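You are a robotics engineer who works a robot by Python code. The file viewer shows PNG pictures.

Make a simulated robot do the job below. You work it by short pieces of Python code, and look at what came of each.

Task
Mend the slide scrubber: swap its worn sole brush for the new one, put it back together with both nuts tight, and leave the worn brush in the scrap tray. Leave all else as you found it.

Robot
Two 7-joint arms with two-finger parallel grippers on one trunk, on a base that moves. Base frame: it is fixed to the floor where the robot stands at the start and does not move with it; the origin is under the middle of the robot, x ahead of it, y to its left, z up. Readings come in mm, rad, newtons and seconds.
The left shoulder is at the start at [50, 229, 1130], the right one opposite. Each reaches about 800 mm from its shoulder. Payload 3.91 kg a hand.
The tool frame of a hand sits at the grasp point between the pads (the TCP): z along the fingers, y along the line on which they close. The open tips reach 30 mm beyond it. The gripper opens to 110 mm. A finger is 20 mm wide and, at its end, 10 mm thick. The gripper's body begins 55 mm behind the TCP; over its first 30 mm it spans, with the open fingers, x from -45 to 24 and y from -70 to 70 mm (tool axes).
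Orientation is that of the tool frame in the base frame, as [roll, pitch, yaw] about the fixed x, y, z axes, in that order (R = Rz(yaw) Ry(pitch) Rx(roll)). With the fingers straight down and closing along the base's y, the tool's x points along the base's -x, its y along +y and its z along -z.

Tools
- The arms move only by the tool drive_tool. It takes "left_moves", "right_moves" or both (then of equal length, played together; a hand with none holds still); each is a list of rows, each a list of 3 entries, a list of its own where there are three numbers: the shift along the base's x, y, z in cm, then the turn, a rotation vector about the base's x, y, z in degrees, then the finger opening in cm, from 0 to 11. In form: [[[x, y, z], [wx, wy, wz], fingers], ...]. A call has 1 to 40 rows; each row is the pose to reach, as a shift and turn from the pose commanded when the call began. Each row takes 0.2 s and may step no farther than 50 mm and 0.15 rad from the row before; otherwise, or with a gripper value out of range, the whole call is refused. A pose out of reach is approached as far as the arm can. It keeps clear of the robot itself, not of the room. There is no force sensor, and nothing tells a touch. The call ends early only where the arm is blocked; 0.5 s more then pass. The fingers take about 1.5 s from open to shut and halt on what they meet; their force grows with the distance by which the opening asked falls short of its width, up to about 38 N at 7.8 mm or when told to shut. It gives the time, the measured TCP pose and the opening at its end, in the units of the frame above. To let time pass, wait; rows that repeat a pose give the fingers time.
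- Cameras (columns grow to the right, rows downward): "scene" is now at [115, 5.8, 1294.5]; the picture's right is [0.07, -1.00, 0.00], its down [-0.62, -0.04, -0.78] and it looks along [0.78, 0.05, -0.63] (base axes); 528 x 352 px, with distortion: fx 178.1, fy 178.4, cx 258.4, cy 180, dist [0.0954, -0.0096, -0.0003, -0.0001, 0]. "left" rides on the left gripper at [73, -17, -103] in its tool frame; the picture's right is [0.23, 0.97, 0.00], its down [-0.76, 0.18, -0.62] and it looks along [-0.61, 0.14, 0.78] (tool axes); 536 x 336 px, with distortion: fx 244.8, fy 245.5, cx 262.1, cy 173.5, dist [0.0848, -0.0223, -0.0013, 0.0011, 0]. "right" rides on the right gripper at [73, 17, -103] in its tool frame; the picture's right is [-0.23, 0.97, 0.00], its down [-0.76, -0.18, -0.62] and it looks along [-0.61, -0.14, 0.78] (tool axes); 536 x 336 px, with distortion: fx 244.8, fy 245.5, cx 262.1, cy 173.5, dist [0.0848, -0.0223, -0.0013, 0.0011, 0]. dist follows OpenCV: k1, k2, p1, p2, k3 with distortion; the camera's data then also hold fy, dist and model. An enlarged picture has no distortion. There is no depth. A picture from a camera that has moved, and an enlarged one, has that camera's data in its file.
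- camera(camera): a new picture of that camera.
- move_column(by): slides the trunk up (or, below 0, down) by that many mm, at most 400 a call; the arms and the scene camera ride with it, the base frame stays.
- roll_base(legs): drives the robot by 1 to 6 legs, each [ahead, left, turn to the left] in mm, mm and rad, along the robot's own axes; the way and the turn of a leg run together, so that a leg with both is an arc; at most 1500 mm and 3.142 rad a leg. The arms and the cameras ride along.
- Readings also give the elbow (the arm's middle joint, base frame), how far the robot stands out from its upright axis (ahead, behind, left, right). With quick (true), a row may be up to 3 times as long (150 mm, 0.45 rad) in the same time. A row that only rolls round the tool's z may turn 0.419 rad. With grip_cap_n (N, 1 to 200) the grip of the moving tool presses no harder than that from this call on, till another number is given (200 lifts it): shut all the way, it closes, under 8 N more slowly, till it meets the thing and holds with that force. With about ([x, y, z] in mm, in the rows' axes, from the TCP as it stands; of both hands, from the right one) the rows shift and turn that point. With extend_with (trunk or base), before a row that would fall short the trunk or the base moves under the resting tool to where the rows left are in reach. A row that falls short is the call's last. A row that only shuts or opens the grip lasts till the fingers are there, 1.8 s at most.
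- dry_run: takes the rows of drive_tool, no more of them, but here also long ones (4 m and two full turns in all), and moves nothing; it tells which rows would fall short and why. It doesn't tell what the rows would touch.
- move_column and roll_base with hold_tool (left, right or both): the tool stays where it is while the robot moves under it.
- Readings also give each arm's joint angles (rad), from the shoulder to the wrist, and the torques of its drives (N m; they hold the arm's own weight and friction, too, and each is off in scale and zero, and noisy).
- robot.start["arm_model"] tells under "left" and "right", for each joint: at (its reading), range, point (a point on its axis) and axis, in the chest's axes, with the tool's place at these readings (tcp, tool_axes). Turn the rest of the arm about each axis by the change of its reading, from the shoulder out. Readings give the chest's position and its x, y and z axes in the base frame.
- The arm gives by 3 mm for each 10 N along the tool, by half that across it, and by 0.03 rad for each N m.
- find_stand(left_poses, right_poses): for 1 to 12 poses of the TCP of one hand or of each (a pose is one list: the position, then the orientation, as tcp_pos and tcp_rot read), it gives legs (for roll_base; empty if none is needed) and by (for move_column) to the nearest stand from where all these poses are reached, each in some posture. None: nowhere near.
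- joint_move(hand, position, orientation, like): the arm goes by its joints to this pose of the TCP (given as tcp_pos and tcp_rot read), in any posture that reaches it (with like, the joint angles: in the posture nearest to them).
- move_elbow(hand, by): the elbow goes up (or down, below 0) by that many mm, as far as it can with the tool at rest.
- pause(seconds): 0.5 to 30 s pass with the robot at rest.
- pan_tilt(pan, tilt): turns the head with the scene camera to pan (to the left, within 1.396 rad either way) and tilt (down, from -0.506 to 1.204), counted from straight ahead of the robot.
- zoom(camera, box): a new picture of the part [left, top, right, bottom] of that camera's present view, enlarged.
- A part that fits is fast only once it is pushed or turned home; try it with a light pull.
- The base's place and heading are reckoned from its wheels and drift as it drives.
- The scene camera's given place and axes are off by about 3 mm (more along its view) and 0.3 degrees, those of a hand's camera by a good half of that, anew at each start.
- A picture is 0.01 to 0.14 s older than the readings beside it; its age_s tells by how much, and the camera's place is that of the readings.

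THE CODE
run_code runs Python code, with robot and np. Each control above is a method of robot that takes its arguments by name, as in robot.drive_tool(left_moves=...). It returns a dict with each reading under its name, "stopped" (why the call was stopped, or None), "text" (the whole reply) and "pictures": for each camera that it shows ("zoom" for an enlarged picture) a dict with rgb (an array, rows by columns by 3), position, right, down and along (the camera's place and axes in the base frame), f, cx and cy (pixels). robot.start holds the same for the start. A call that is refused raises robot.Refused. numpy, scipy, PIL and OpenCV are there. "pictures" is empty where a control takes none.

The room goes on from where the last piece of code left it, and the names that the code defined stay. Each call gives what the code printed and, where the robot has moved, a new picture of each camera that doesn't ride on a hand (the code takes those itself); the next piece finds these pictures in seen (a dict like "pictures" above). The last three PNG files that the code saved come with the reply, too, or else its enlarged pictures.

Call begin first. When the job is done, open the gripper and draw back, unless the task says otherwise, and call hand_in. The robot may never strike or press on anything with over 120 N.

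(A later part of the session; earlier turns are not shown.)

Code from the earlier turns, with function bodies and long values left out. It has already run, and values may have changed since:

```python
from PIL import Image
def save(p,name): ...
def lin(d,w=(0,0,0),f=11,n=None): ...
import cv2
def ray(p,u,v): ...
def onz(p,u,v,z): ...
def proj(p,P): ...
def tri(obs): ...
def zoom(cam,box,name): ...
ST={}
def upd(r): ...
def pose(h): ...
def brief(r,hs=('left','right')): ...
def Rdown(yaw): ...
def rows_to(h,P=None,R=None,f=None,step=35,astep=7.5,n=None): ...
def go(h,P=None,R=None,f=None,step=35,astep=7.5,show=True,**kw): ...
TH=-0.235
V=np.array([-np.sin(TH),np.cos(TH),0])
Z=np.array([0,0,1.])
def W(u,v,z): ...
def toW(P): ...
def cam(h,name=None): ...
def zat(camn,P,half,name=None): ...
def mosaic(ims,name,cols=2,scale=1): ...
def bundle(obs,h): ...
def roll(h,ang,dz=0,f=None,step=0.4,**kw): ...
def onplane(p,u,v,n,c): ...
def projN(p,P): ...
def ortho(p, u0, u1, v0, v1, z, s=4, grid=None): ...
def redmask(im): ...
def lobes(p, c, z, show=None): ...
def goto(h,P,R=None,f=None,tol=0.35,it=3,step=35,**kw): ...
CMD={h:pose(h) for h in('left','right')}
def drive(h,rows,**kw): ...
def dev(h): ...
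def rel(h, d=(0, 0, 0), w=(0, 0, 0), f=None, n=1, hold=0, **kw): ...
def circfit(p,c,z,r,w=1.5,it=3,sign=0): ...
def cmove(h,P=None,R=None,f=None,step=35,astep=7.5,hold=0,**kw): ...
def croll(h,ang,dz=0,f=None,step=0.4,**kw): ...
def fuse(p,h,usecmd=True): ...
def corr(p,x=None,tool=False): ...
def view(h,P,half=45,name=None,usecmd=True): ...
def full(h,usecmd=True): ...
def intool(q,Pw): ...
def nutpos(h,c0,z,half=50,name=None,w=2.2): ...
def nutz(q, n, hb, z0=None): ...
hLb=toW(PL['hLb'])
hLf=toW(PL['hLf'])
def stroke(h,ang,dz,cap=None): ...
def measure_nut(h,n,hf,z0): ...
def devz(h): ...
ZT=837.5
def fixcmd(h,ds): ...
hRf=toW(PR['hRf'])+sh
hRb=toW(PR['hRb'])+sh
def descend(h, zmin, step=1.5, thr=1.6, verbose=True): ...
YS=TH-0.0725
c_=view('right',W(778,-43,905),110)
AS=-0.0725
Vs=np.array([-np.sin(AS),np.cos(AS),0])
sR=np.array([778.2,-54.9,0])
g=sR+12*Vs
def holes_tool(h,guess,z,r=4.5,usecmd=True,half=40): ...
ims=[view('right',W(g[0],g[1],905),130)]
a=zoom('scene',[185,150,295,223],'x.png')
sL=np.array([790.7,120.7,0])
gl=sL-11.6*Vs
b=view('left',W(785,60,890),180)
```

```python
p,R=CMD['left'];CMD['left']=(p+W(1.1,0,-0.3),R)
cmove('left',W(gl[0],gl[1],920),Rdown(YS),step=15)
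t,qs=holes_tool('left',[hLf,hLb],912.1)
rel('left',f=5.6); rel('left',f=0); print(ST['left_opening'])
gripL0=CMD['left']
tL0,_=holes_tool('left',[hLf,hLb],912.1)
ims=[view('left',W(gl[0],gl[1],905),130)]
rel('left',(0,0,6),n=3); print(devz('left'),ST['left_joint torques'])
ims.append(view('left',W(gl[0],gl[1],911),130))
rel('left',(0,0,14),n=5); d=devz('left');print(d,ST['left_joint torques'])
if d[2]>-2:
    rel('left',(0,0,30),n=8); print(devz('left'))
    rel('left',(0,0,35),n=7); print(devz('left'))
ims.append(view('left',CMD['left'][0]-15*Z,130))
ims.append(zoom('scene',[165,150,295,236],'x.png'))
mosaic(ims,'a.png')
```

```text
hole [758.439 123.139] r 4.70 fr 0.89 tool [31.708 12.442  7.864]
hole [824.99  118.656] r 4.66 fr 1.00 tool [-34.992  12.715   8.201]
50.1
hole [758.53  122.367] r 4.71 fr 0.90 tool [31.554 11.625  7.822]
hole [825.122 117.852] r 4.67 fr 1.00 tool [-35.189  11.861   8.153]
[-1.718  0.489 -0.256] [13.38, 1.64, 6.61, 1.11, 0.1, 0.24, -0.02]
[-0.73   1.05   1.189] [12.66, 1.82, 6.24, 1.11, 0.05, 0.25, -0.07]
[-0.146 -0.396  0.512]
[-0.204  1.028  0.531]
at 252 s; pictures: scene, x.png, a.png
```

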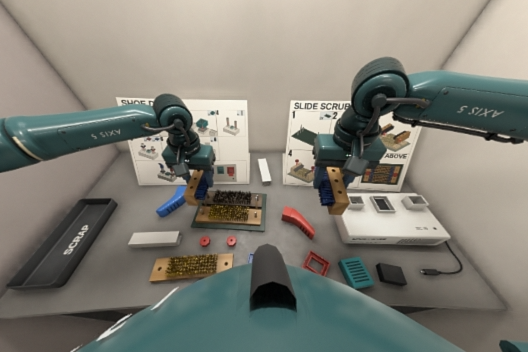

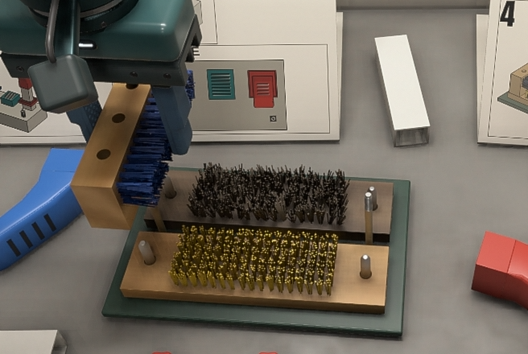

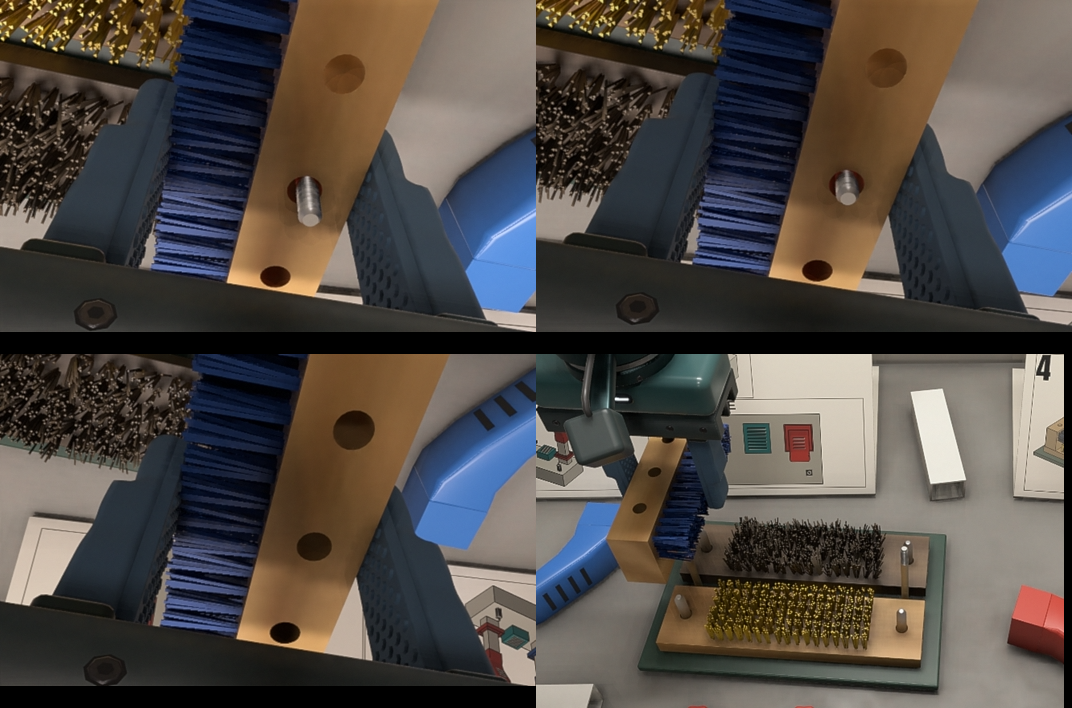

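```python
rel('left',(0,0,15))
cmove('left',W(780,250,1020),Rdown(YS)); print(ST['stands out'],toW(np.array(ST['left_elbow'])))
cmove('left',W(780,355,1010),Rdown(TH)); print(ST['stands out'],toW(np.array(ST['left_elbow'])))
F=full('left'); save(F,'a.png')
Image.fromarray(ortho(F,640,900,200,580,ZT,2.5,20)).save('b.png')
```

```text
[497.0, 295.0, 560.0, 503.0] [ 535.14   428.481 1218.1  ]
[495.0, 295.0, 576.0, 502.0] [ 494.533  449.915 1221.8  ]
at 255 s; pictures: scene, a.png, b.png
```

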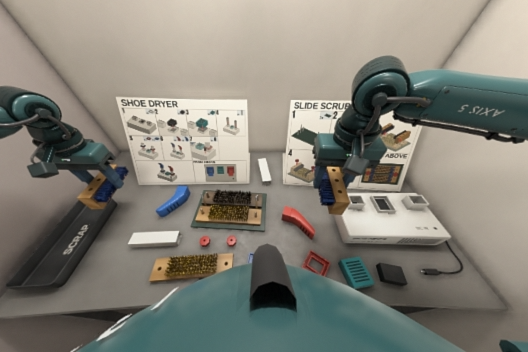

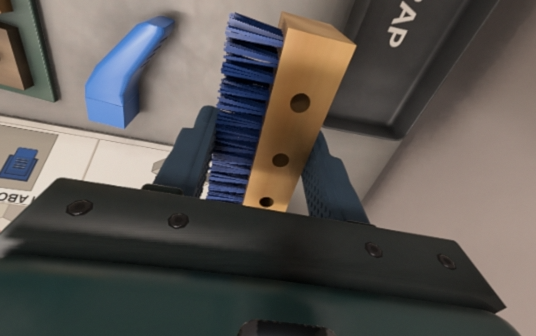

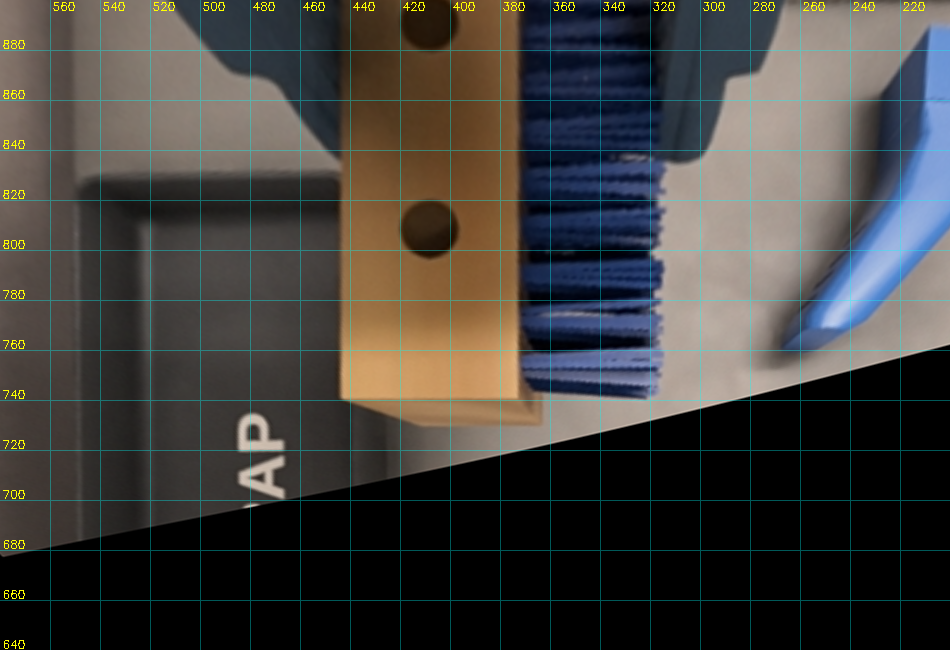

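```python
cmove('left',W(782,345,1010),Rdown(TH))
cmove('left',W(782,345,907),Rdown(TH),step=25); print(ST['stands out'])
d=descend('left',892)
q=view('left',W(782,345,880),180,'a.png',usecmd=False)
```

```text
[497.0, 295.0, 564.0, 502.0]
905.5 [-0.253  0.445  0.05 ] dq 8 [9.65, 3.32, 5.97, 0.67, -0.16, 0.12]
904.0 [ 0.1   -0.05  -0.452] dq 7 [9.88, 3.06, 6.07, 0.38, -0.13, 0.1]
902.5 [-1.159 -0.648  0.06 ] dq 16 [10.01, 3.88, 6.04, 0.79, -0.12, 0.08]
901.0 [-0.923 -0.261  0.275] dq 12 [9.86, 3.45, 6.0, 0.38, -0.15, 0.1]
899.5 [-1.325 -0.052  0.294] dq 15 [9.88, 3.23, 6.02, 0.45, -0.08, 0.11]
898.0 [-0.652 -1.032  0.477] dq 13 [9.67, 3.57, 5.85, 0.29, -0.09, 0.11]
896.5 [-0.566 -0.95   1.479] dq 2 [9.58, 3.15, 5.86, 0.5, -0.08, 0.06]
895.0 [-0.327 -0.736  1.576] dq 18 [9.71, 4.08, 5.83, 1.27, -0.07, 0.1]
893.5 [-0.622 -0.906  2.942] dq 11 [6.62, 3.32, 4.2, 0.53, 0.11, 0.19]
at 261 s; pictures: scene, a.png
```

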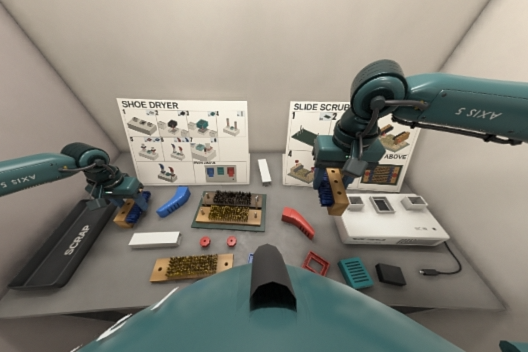

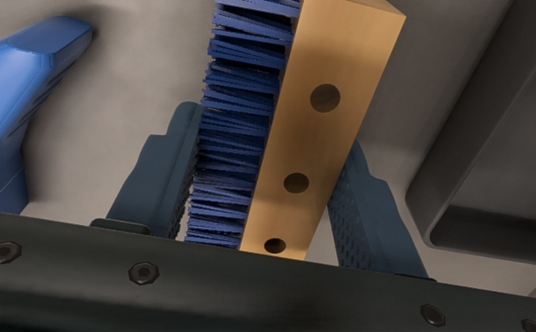

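```python
rel('left',(0,0,2.0)); rel('left',f=5.6); rel('left',f=7.0)
parkL=CMD['left']
q=view('left',W(782,345,880),180)
rel('left',(0,0,60),n=4)
q1=view('left',W(782,345,880),180)
rel('left',(0,0,60),n=2)
C0=np.array([784.4,32.9,0])
cmove('left',W(800,33,1030),Rdown(YS))
v1=view('left',W(790,33,862),170)
cmove('left',W(790,33,1000),Rdown(YS+np.pi/2))
v2=view('left',W(790,-20,862),120)
mosaic([q,q1,v1,v2],'a.png')
Image.fromarray(ortho(v1,700,880,-110,170,862,3.7,20)).save('b.png')
```

```text
at 270 s; pictures: scene, a.png, b.png
```

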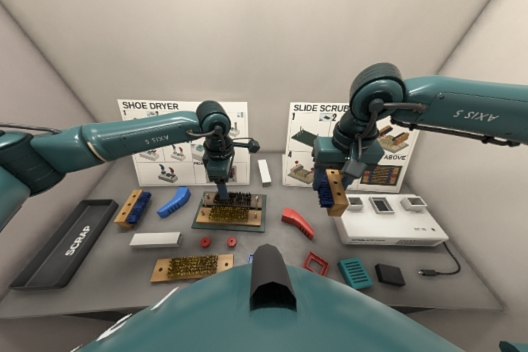

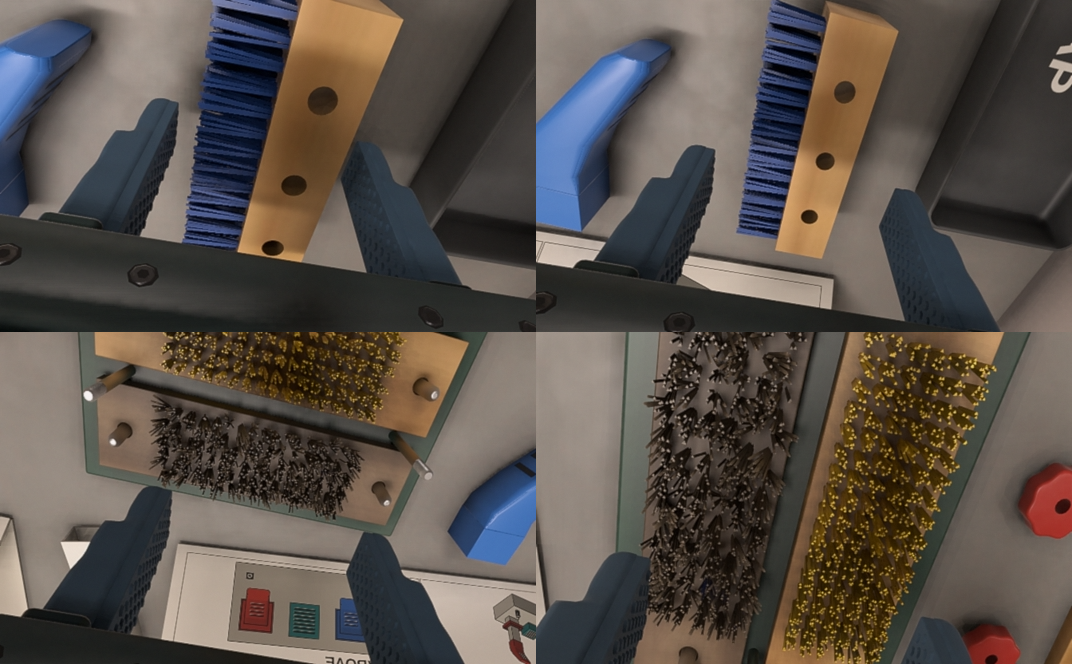

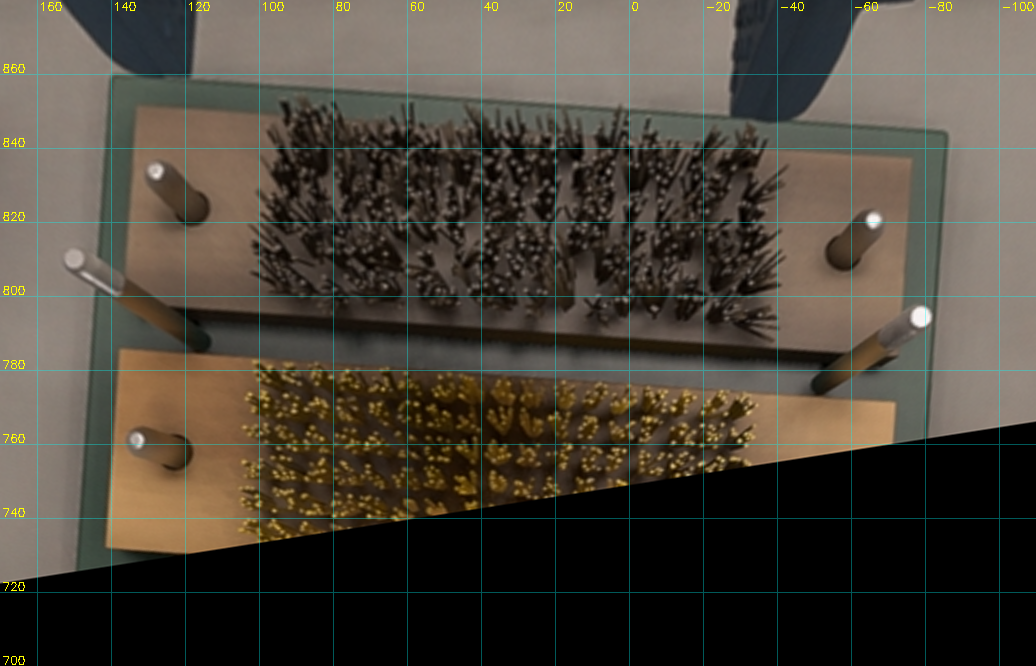

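```python
def ortho_gen(pc,O,ex,ey,w,h,s):
    xs=np.arange(int(w*s))/s;ys=np.arange(int(h*s))/s
    P=np.array(O,float)+xs[None,:,None]*np.array(ex)+ys[:,None,None]*np.array(ey)
    x,y=projN(pc,P)
    return cv2.remap(np.ascontiguousarray(pc['rgb']),x.astype(np.float32),y.astype(np.float32),cv2.INTER_CUBIC)
def gridon(im,s,g,x0,y0,sx=1,sy=1):
    ov=im.copy()
    for k in range(0,int(im.shape[1]/s)+1,g): cv2.line(ov,(int(k*s),0),(int(k*s),im.shape[0]),(0,255,255),1)
    for k in range(0,int(im.shape[0]/s)+1,g): cv2.line(ov,(0,int(k*s)),(im.shape[1],int(k*s)),(0,255,255),1)
    im=cv2.addWeighted(ov,0.3,im,0.7,0)
    for k in range(0,int(im.shape[1]/s)+1,g): cv2.putText(im,str(x0+sx*k),(int(k*s)+2,10),cv2.FONT_HERSHEY_SIMPLEX,0.38,(255,255,0),1)
    for k in range(g,int(im.shape[0]/s)+1,g): cv2.putText(im,str(y0+sy*k),(2,int(k*s)-2),cv2.FONT_HERSHEY_SIMPLEX,0.38,(255,255,0),1)
    return im
qf=view('left',CMD['left'][0]-5*Z,170)
im=ortho_gen(corr(qf,tool=True),[10,-70,-40],[0,1,0],[0,0,1],140,80,7)
im=np.clip(im.astype(float)*1.6,0,255).astype(np.uint8)
Image.fromarray(gridon(im,7,10,-70,-40)).save('a.png')
mosaic([ortho(v2,760,860,-60,40,z,5,10) for z in(862,876)]+[ortho(v1,760,860,-60,40,z,5,10) for z in(862,876)],'b.png')
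```

```text
at 270 s; pictures: a.png, b.png
```

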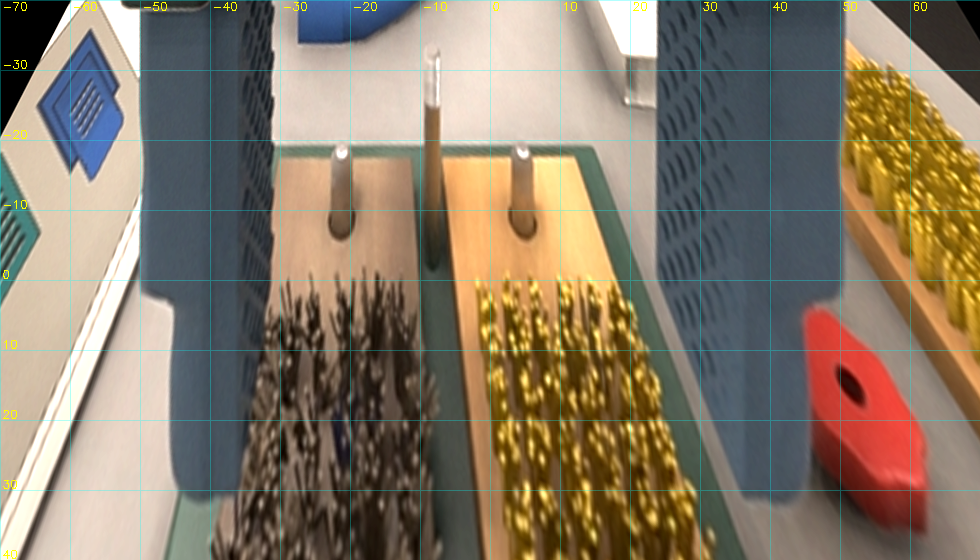

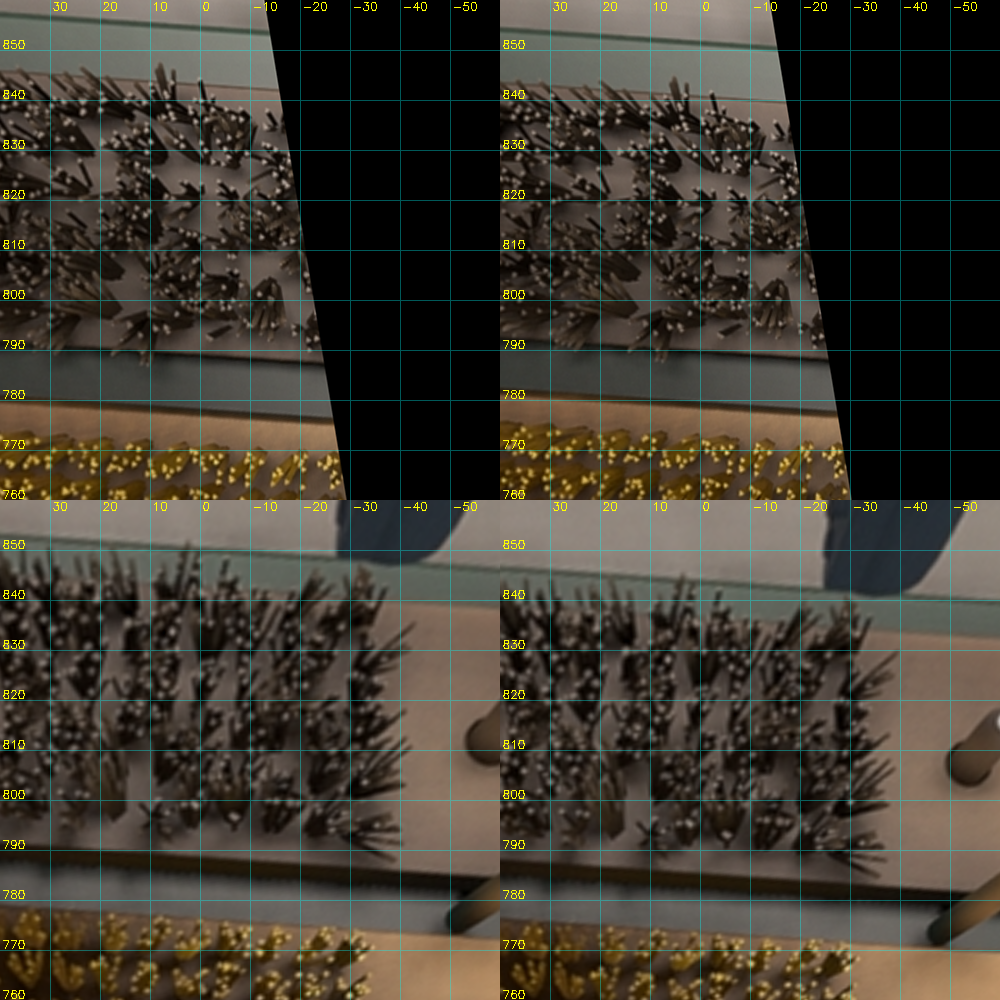

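```python
YB=YS+np.pi/2
cw=np.array([817.6,30.6,0])
cmove('left',W(cw[0],cw[1],950),Rdown(YB),f=5.6,step=20)
print(devz('left'))
cmove('left',W(cw[0],cw[1],915),Rdown(YB),step=10)
print(devz('left'))
q=view('left',W(cw[0],cw[1],865),130,'a.png')
def tool_ortho(q,z,x0=-110,x1=110,y0=-50,y1=50,s=5,gain=1.3):
    im=ortho_gen(corr(q,tool=True),[x0,y0,z],[1,0,0],[0,1,0],x1-x0,y1-y0,s)
    im=np.clip(im.astype(float)*gain,0,255).astype(np.uint8)
    return gridon(im,s,10,x0,y0)
Image.fromarray(tool_ortho(q,915-862,-110,70,s=5.5)).save('b.png')
```

```text
[-1.13  -0.357  1.06 ]
[-0.913  1.394  0.544]
at 272 s; pictures: scene, a.png, b.png
```

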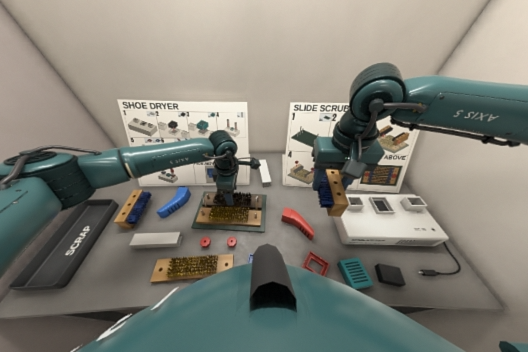

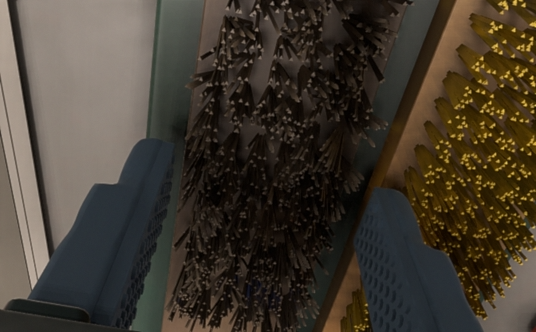

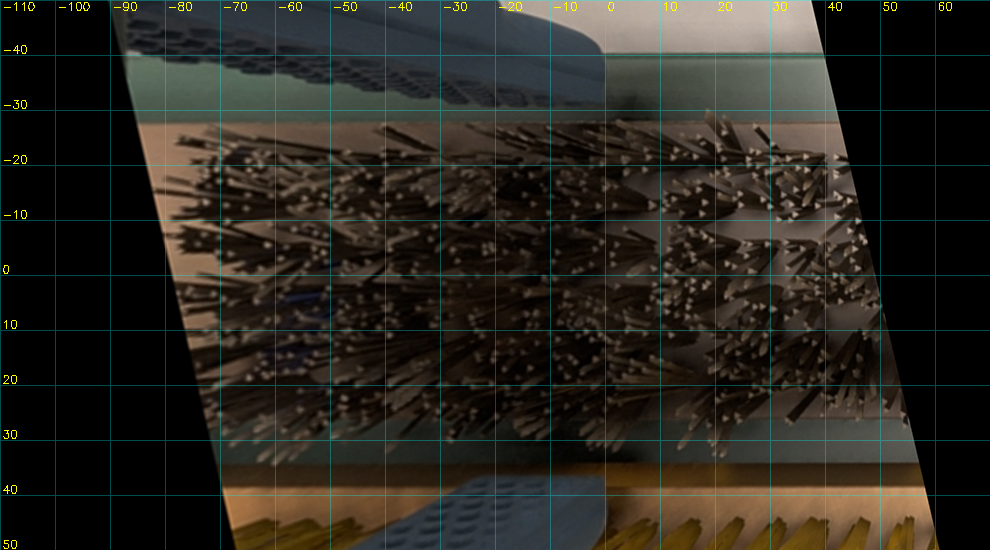

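```python
p,R=CMD['left'];CMD['left']=(p+W(-0.6,0.4,0.5),R)
cmove('left',W(cw[0],cw[1],897),Rdown(YB),step=6)
d=descend('left',886,step=2.5,thr=2.0)
print(d)
q=view('left',W(cw[0],cw[1],865),130)
if d is None:
    rel('left',f=0); print(ST['left_opening'],devz('left'))
q2=view('left',W(cw[0],cw[1],865),130)
mosaic([q,q2],'a.png')
```

```text
894.5 [ 0.133 -0.903 -0.122] dq 22 [12.88, 0.01, 5.33, 1.35, -0.12, 0.05]
892.0 [-0.336 -1.122  0.426] dq 18 [12.85, 0.14, 5.55, 1.7, -0.08, 0.07]
889.5 [ 0.065 -0.628  0.016] dq 20 [12.97, 0.15, 5.39, 1.62, -0.11, 0.05]
887.0 [-0.529 -0.837  0.418] dq 26 [13.09, 0.11, 5.56, 1.33, -0.1, 0.05]
886.0 [-0.05  -0.309 -0.145] dq 8 [13.0, -0.13, 5.67, 1.43, -0.11, 0.08]
None
53.4 [ 0.002 -0.297 -0.245]
at 277 s; pictures: scene, a.png
```

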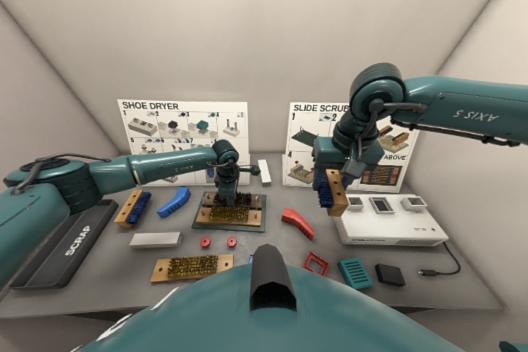

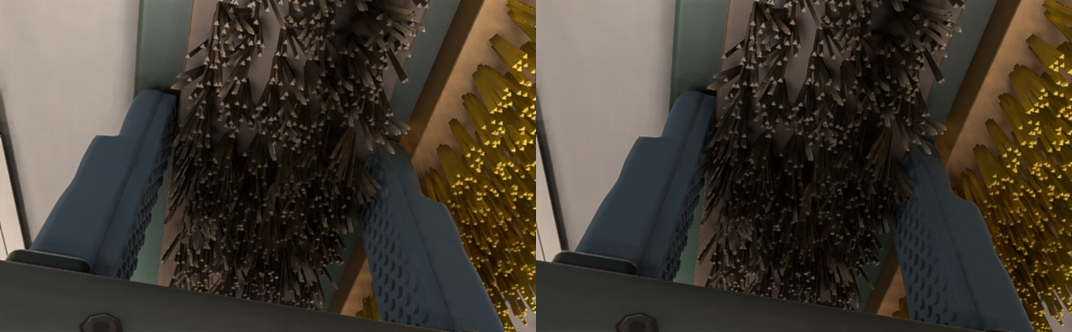

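```python
gripW0=CMD['left']
rel('left',(0,0,8),n=4); print(devz('left'))
a=zoom('scene',[175,170,285,243],'x.png')
rel('left',(0,0,32),n=10); print(devz('left'))
b=zoom('scene',[175,170,285,243],'x.png')
rel('left',(0,0,50),n=6); print(devz('left'),ST['left_opening'])
c_=zoom('scene',[175,150,285,223],'x.png')
F=full('left')
mosaic([a,b,c_,F],'a.png')
```

```text
[ 0.406 -0.801 -0.279]
[-0.207  0.532 -0.089]
[0.354 0.259 0.27 ] 53.4
at 282 s; pictures: scene, x.png, a.png
```

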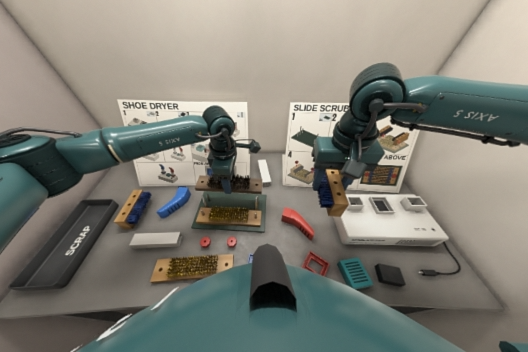

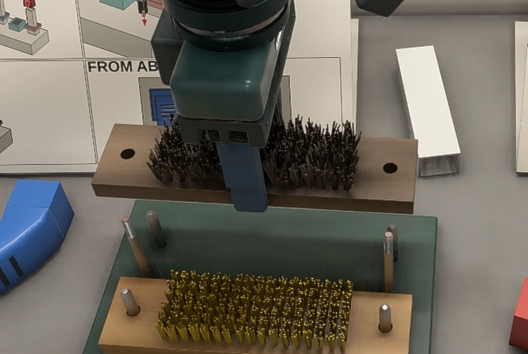

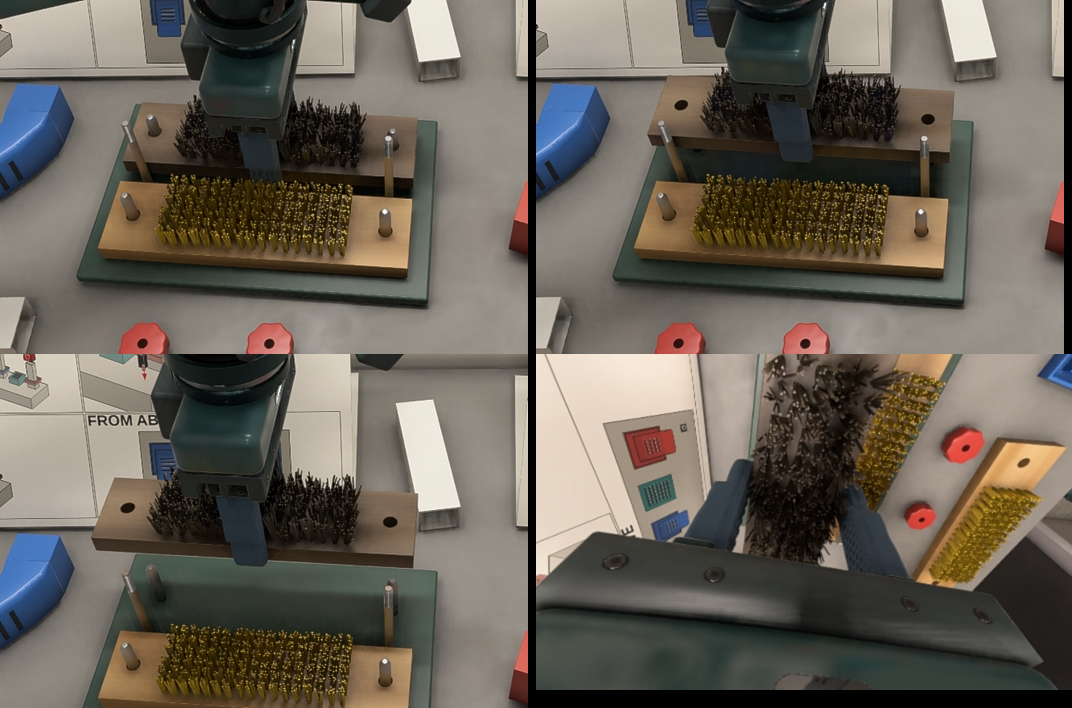

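```python
rel('left',(0,0,30))
cmove('left',W(740,250,1020),Rdown(TH+0.7))
cmove('left',W(715,330,1020),Rdown(TH)); print(ST['stands out'])
zt=zoom('scene',[0,180,150,300],'a.png')
zr=zoom('scene',[280,60,440,220],'b.png')
pc=zr;tp,R=CMD['right']
im=ortho_gen(pc,tp+R.apply([24,110,-220]),R.apply([0,-1,0]),R.apply([0,0,1]),220,260,3)
Image.fromarray(gridon(im,3,10,110,-220,sx=-1)).save('b.png')
F3=full('left')
mosaic([ortho(zt,540,860,400,580,z,3,20) for z in(ZT+2,ZT+25)],'c.png')
```

```text
[435.0, 295.0, 593.0, 502.0]
at 286 s; pictures: scene, a.png, b.png, c.png
```

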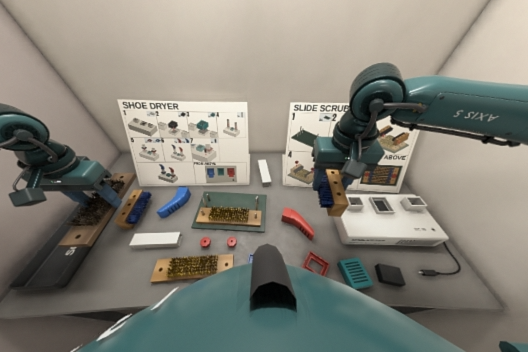

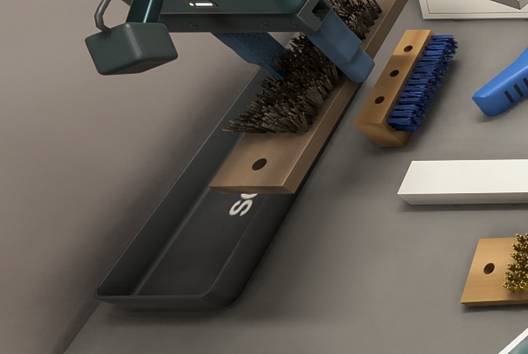

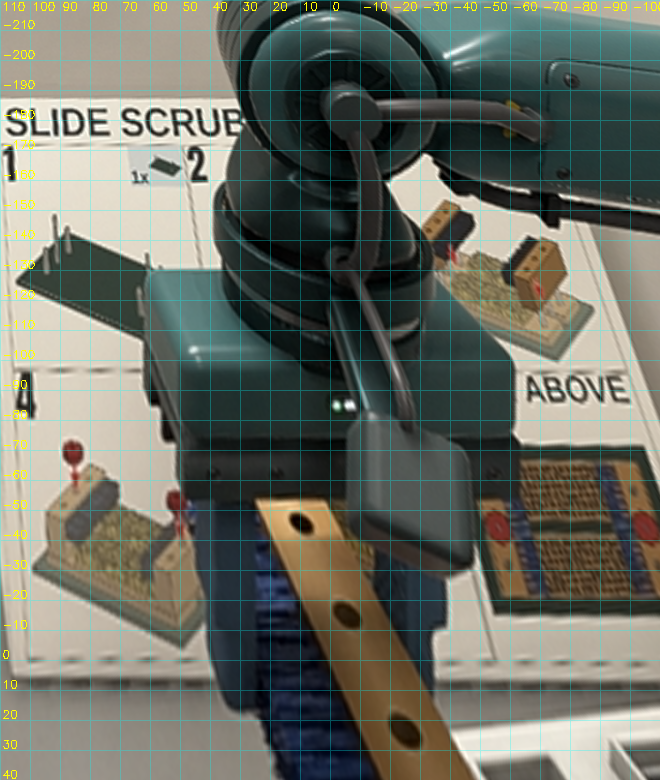

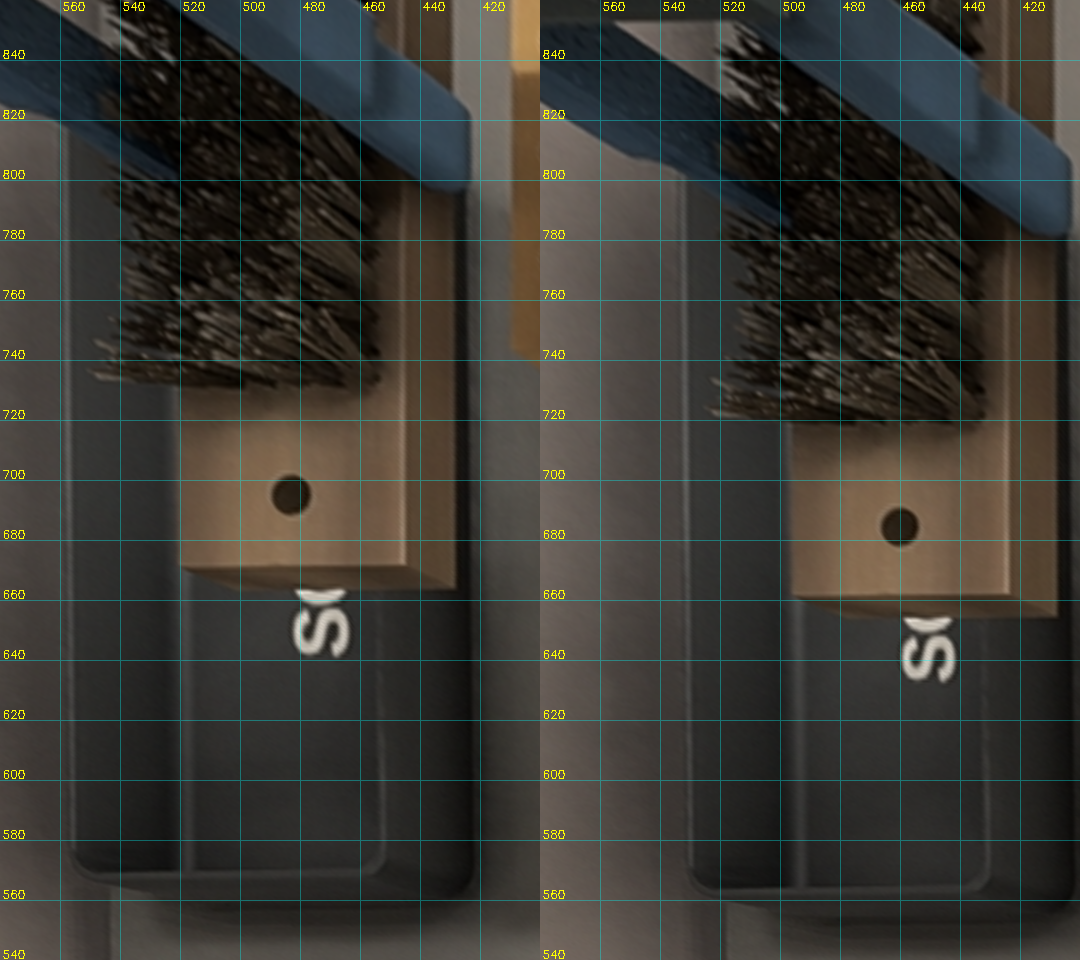

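```python
ps=robot.start['pictures']['scene']
for uv,vv in [((75,213),580),((70,210),530),((5,143),530),((5,143),560),((190,300),575),((25,112),565),((45,108),565)]:
    print(uv,vv,toW(onplane(ps,*uv,V,vv)))
print(toW(np.array(ST['left_elbow'])))
r=upd(robot.move_elbow(hand='left',by=-80)); print(ST['stands out'],toW(np.array(ST['left_elbow'])),r['stopped'],devz('left'))
cmove('left',W(700,400,1000),Rdown(TH)); print(ST['stands out'],toW(np.array(ST['left_elbow'])))
cmove('left',W(689,440,970),Rdown(TH)); print(ST['stands out'],toW(np.array(ST['left_elbow'])))
F=full('left'); save(F,'a.png')
```

```text
(75, 213) 580 [287.179 580.    919.63 ]
(70, 210) 530 [268.645 530.    966.87 ]
(5, 143) 530 [ 272.592  530.    1130.8  ]
(5, 143) 560 [ 282.365  560.    1120.931]
(190, 300) 575 [406.207 575.    -27.606]
(25, 112) 565 [ 336.407  565.    1158.278]
(45, 108) 565 [ 366.179  565.    1157.646]
[ 448.543  464.199 1229.3  ]
[435.0, 295.0, 590.0, 503.0] [ 445.584  452.077 1156.7  ] None [ 0.757 -0.243  0.206]
[435.0, 295.0, 596.0, 503.0] [ 407.624  468.9   1211.6  ]
[435.0, 295.0, 590.0, 503.0] [ 400.439  468.414 1235.1  ]
at 290 s; pictures: scene, a.png
```

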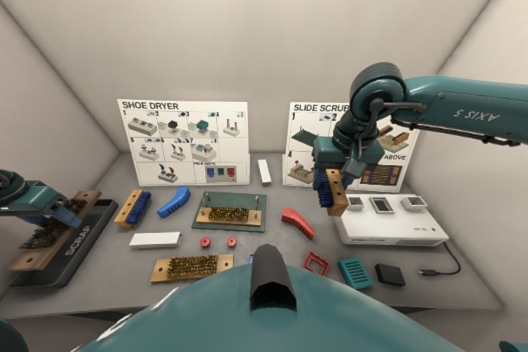

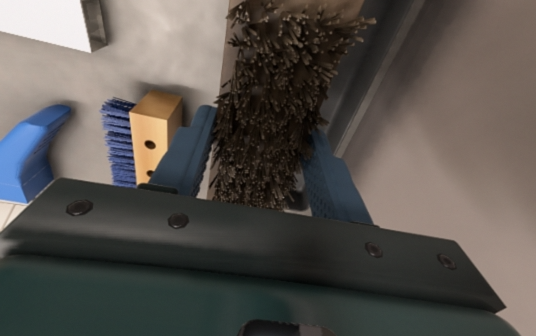

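```python
cmove('left',W(689,472,960),Rdown(TH),step=15); print(ST['stands out'],toW(np.array(ST['left_elbow'])),devz('left'))
cmove('left',W(689,472,915),Rdown(TH),step=15); print(ST['stands out'],toW(np.array(ST['left_elbow'])),devz('left'))
r=upd(robot.pan_tilt(pan=0.7,tilt=0.75))
zt=zat('scene',W(689,472,870),90,'a.png')
F=full('left'); save(F,'b.png')
```

```text
!! None ['left hand out of reach, approached as far as the arm can: row 2 (row 2: joint 7 at its end (1 is at the shoulder); short by 7.0 mm and 0.0 rad)']
[435.0, 295.0, 589.0, 502.0] [ 398.434  471.636 1229.6  ] [-0.626  0.446  0.078]
  !! None ['left hand out of reach, approached as far as the arm can: row 2 (row 2: joint 7 at its end (1 is at the shoulder); short by 7.0 mm and 0.017 rad)']
[434.0, 295.0, 589.0, 503.0] [ 405.276  471.834 1233.4  ] [-0.638 -0.294  0.126]
at 293 s; pictures: scene, a.png, b.png
```

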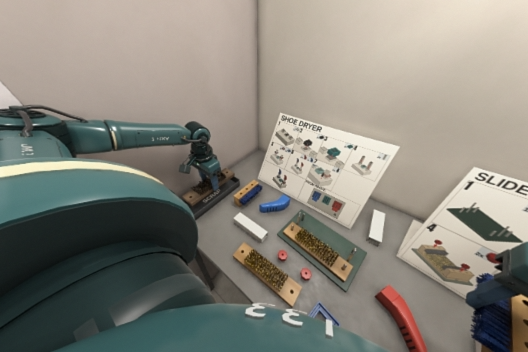

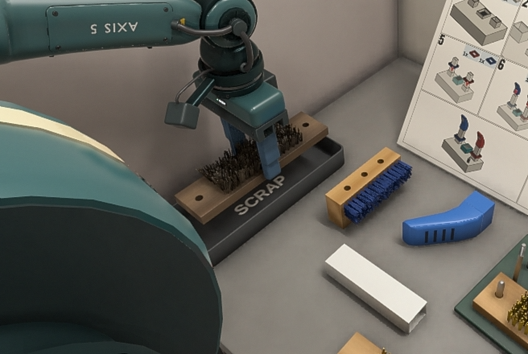

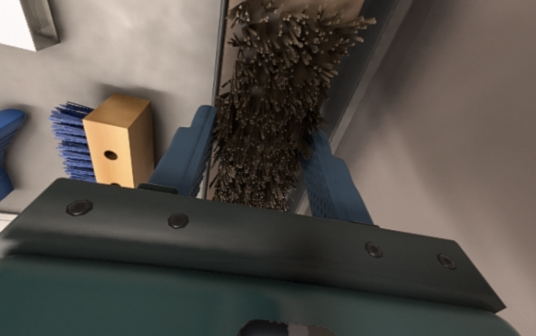

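```python
print(toW(pose('left')[0]),(pose('left')[1]*Rdown(TH).inv()).as_rotvec(),ST['left_joint angles'],ST['chest position'])
for dy in (0,0.04,0.07,0.1):
    rows=rows_to('left',W(689,473,876),Rdown(TH+dy),step=10)
    print(dy,robot.dry_run(left_moves=rows)['text'])
```

```text
[688.786 459.303 946.5  ] [ 0.011 -0.008  0.013] [0.318, 1.525, -0.639, 1.658, -1.658, 1.253, -3.005] [305.9, -142.2, 1252.1]
0 left hand would fall short: row 4, 5, 6, 7, 8 (row 4: joint 7 at its end (1 is at the shoulder); short by 10.0 mm and 0.017 rad; another posture of the arm reaches the last pose; with extend_with the robot looks for a place from which the rows are in reach)
0.04 left hand would fall short: row 6, 7, 8 (row 6: joint 7 at its end (1 is at the shoulder); short by 10.0 mm and 0.017 rad; another posture of the arm reaches the last pose; with extend_with the robot looks for a place from which the rows are in reach)
0.07 every row is in reach
0.1 every row is in reach
at 293 s; pictures: scene
```

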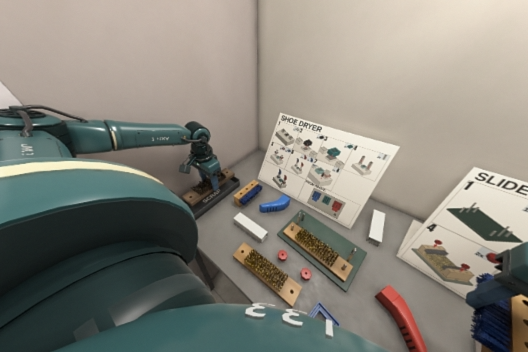

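```python
CMD['left']=pose('left')
cmove('left',W(689,460,946),Rdown(TH+0.08)); d1=devz('left')
cmove('left',W(689,473,935),Rdown(TH+0.08),step=10); d2=devz('left')
cmove('left',W(689,473,913),Rdown(TH+0.08),step=10); d3=devz('left')
print(d1,d2,d3,dev('left'),ST['left_joint angles'],ST['stands out'])
zt=zat('scene',W(689,472,870),50,'a.png')
F=full('left'); 
Image.fromarray(ortho(F,560,840,380,560,866,3,20)).save('b.png')
```

```text
[-1.339 -0.23  -0.064] [ 0.367 -0.218 -0.577] [ 0.205 -0.366  0.133] (array([ 1.123, -1.243,  0.2  ]), array([-4.897,  3.622, -0.583])) [0.391, 1.463, -0.763, 1.548, -1.665, 1.203, -3.012] [435.0, 295.0, 597.0, 503.0]
at 296 s; pictures: scene, a.png, b.png
```

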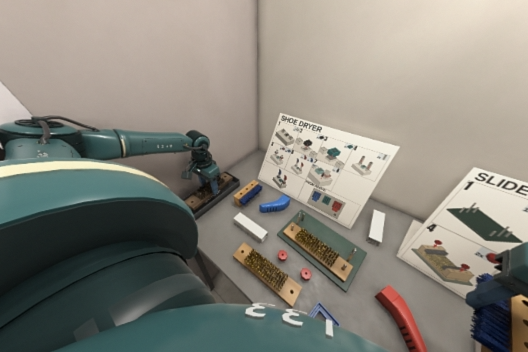

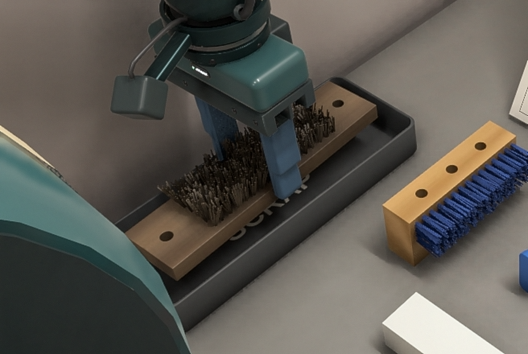

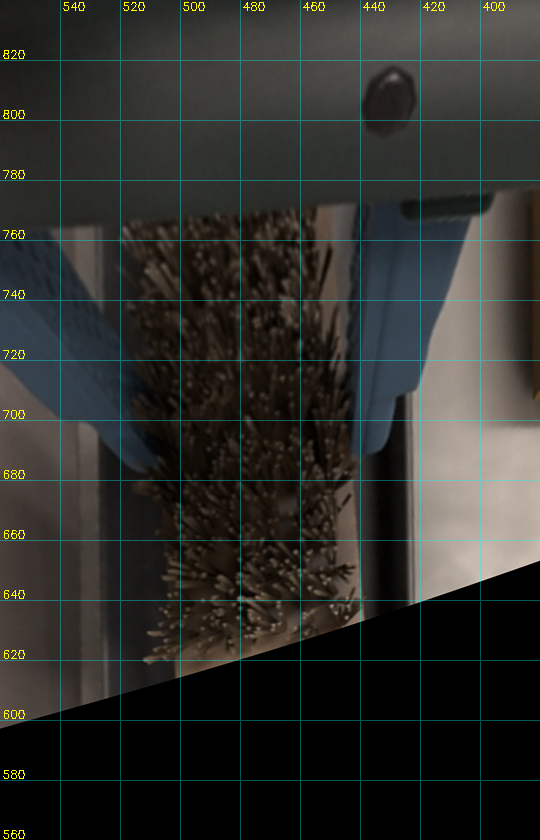

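```python
cmove('left',W(689,473.5,886),Rdown(TH+0.11),step=7); print(devz('left'),ST['left_joint angles'])
d=descend('left',872,step=2)
print(toW(CMD['left'][0]))
zt=zat('scene',W(689,472,860),50,'a.png')
```

```text
[ 0.726 -0.365 -0.882] [0.368, 1.415, -0.782, 1.504, -1.7, 1.154, -2.991]
884.0 [-0.07  -0.039 -0.28 ] dq 13 [5.71, 12.15, 5.96, 0.41, -0.11, 0.1]
882.0 [ 0.147 -1.162 -0.88 ] dq 16 [5.6, 12.18, 5.58, 0.4, -0.11, 0.08]
880.0 [ 0.715 -0.805  0.893] dq 13 [5.57, 12.8, 5.58, 0.49, -0.12, 0.11]
878.0 [-0.144 -0.933  1.534] dq 7 [5.6, 11.11, 4.88, 0.21, -0.22, 0.16]
876.0 [-0.096 -0.918  3.535] dq 7 [4.52, 9.85, 4.21, 0.14, -0.14, 0.03]
[689.  473.5 876. ]
at 299 s; pictures: scene, a.png
```

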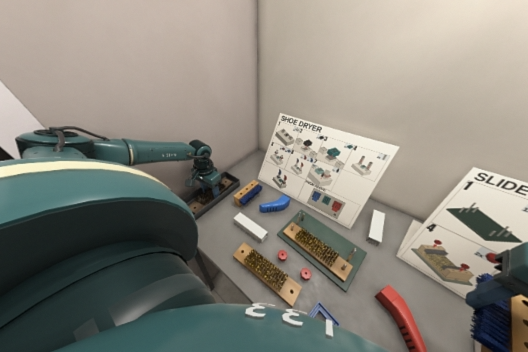

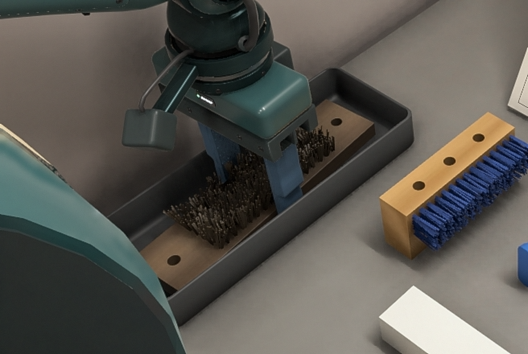

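```python
rel('left',(0,0,3)); rel('left',f=6.0); print(ST['left_opening'])
rel('left',(0,0,50),n=6)
cmove('left',W(700,440,1010),Rdown(TH+0.11),step=20)
F=full('left')
zt=zat('scene',W(689,472,860),50)
mosaic([zt,F],'a.png')
cmove('left',W(720,200,1030),Rdown(TH+0.8)); print(ST['stands out'])
r=upd(robot.pan_tilt(pan=0.1,tilt=0.85))
ds=[]
def addds(h,ds):
    p=robot.camera(camera=h)['pictures'][h]; fuse(p,h)
    ds.append(np.r_[p['read'][0]-CMD[h][0],(p['read'][1]*CMD[h][1].inv()).as_rotvec()])
addds('left',ds)
for P in [W(700,120,1020),W(660,115,1010),W(630,115,1000),W(600,115,1000)]:
    cmove('left',P,Rdown(TH+np.pi/2)); addds('left',ds)
print(np.array(ds)); fixcmd('left',ds)
F=full('left'); save(F,'b.png')
```

```text
60.3
[447.0, 295.0, 557.0, 503.0]
[[-0.267  2.146  0.409 -0.    -0.003 -0.006]
 [-1.087 -0.45   0.052  0.003 -0.002 -0.006]
 [ 0.17  -0.873  0.617  0.    -0.006 -0.008]
 [-0.594 -0.209  0.002  0.001 -0.005 -0.008]
 [-0.23  -1.023  0.48   0.001 -0.005 -0.008]]
at 310 s; pictures: scene, a.png, b.png
```

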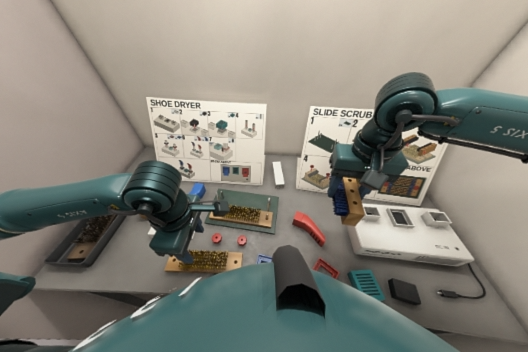

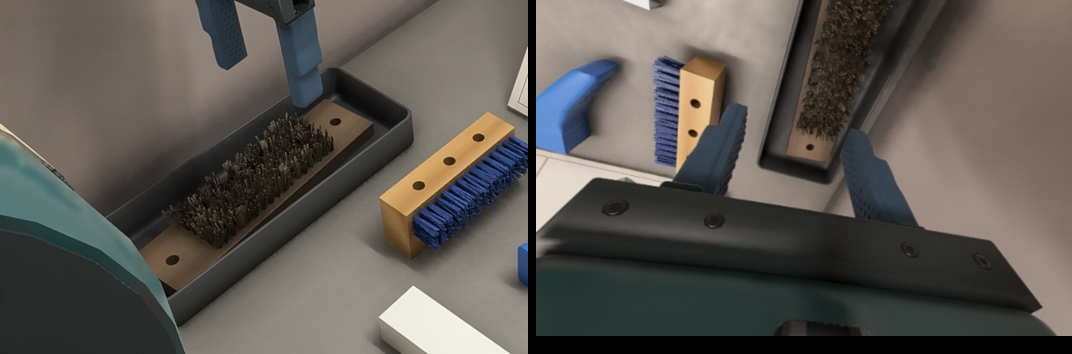

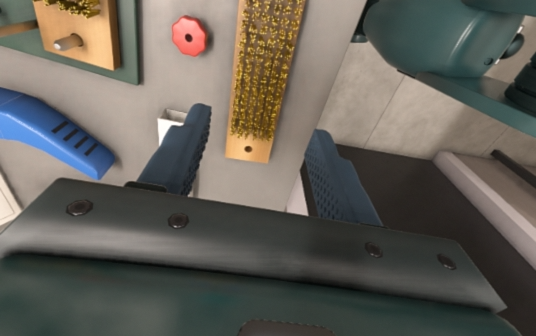

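```python
nb={'a':np.array([595.5,204.]),'b':np.array([603.5,27.])}
ZN=852
obsN={'a':[],'b':[]};ims=[]
def addobs(h,obs,k,c0,z,r,half=30,w=3.0):
    q=view(h,W(c0[0],c0[1],z),half); res=circfit(q,c0,z,r,w=w)
    if res is None: print(k,'nofit'); return q,None
    c,rad,fr=res; print(k,c,'r %.2f fr %.2f'%(rad,fr))
    if fr>0.6: obs[k].append((q,*proj(corr(q),W(*c,z))))
    return q,c
for P,yaw,ks in [(W(600,190,960),TH+np.pi/2,'a'),(W(610,195,990),TH,'a'),(W(610,115,1040),TH,'ab'),(W(610,30,980),TH,'b'),(W(600,10,960),TH+np.pi/2,'b')]:
    cmove('left',P,Rdown(yaw),f=7)
    for k in ks:
        q,c=addobs('left',obsN,k,nb[k],ZN,4.5); ims.append(q)
mosaic(ims,'a.png')
NB={}
for k in 'ab':
    P,e=tri([(corr(p),u,v) for p,u,v in obsN[k]]); NB[k]=toW(P); print(k,NB[k],e)
print(np.linalg.norm(NB['a']-NB['b']))
```

```text
a [596.887 203.6  ] r 4.78 fr 0.99
a [593.282 202.11 ] r 4.25 fr 0.44
a [595.706 204.041] r 4.74 fr 0.99
b [604.458  27.837] r 4.77 fr 1.00
b [601.439  27.209] r 4.40 fr 0.44
b [604.615  28.093] r 4.77 fr 1.00
a [596.529 205.457 847.731] [array([-0.4,  1.1]), array([-0.8, -0.4])]
b [604.519  27.939 852.235] [array([0.4, 1.2]), array([ 1.2, -0.2])]
177.75458162968283
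at 320 s; pictures: scene, a.png
```

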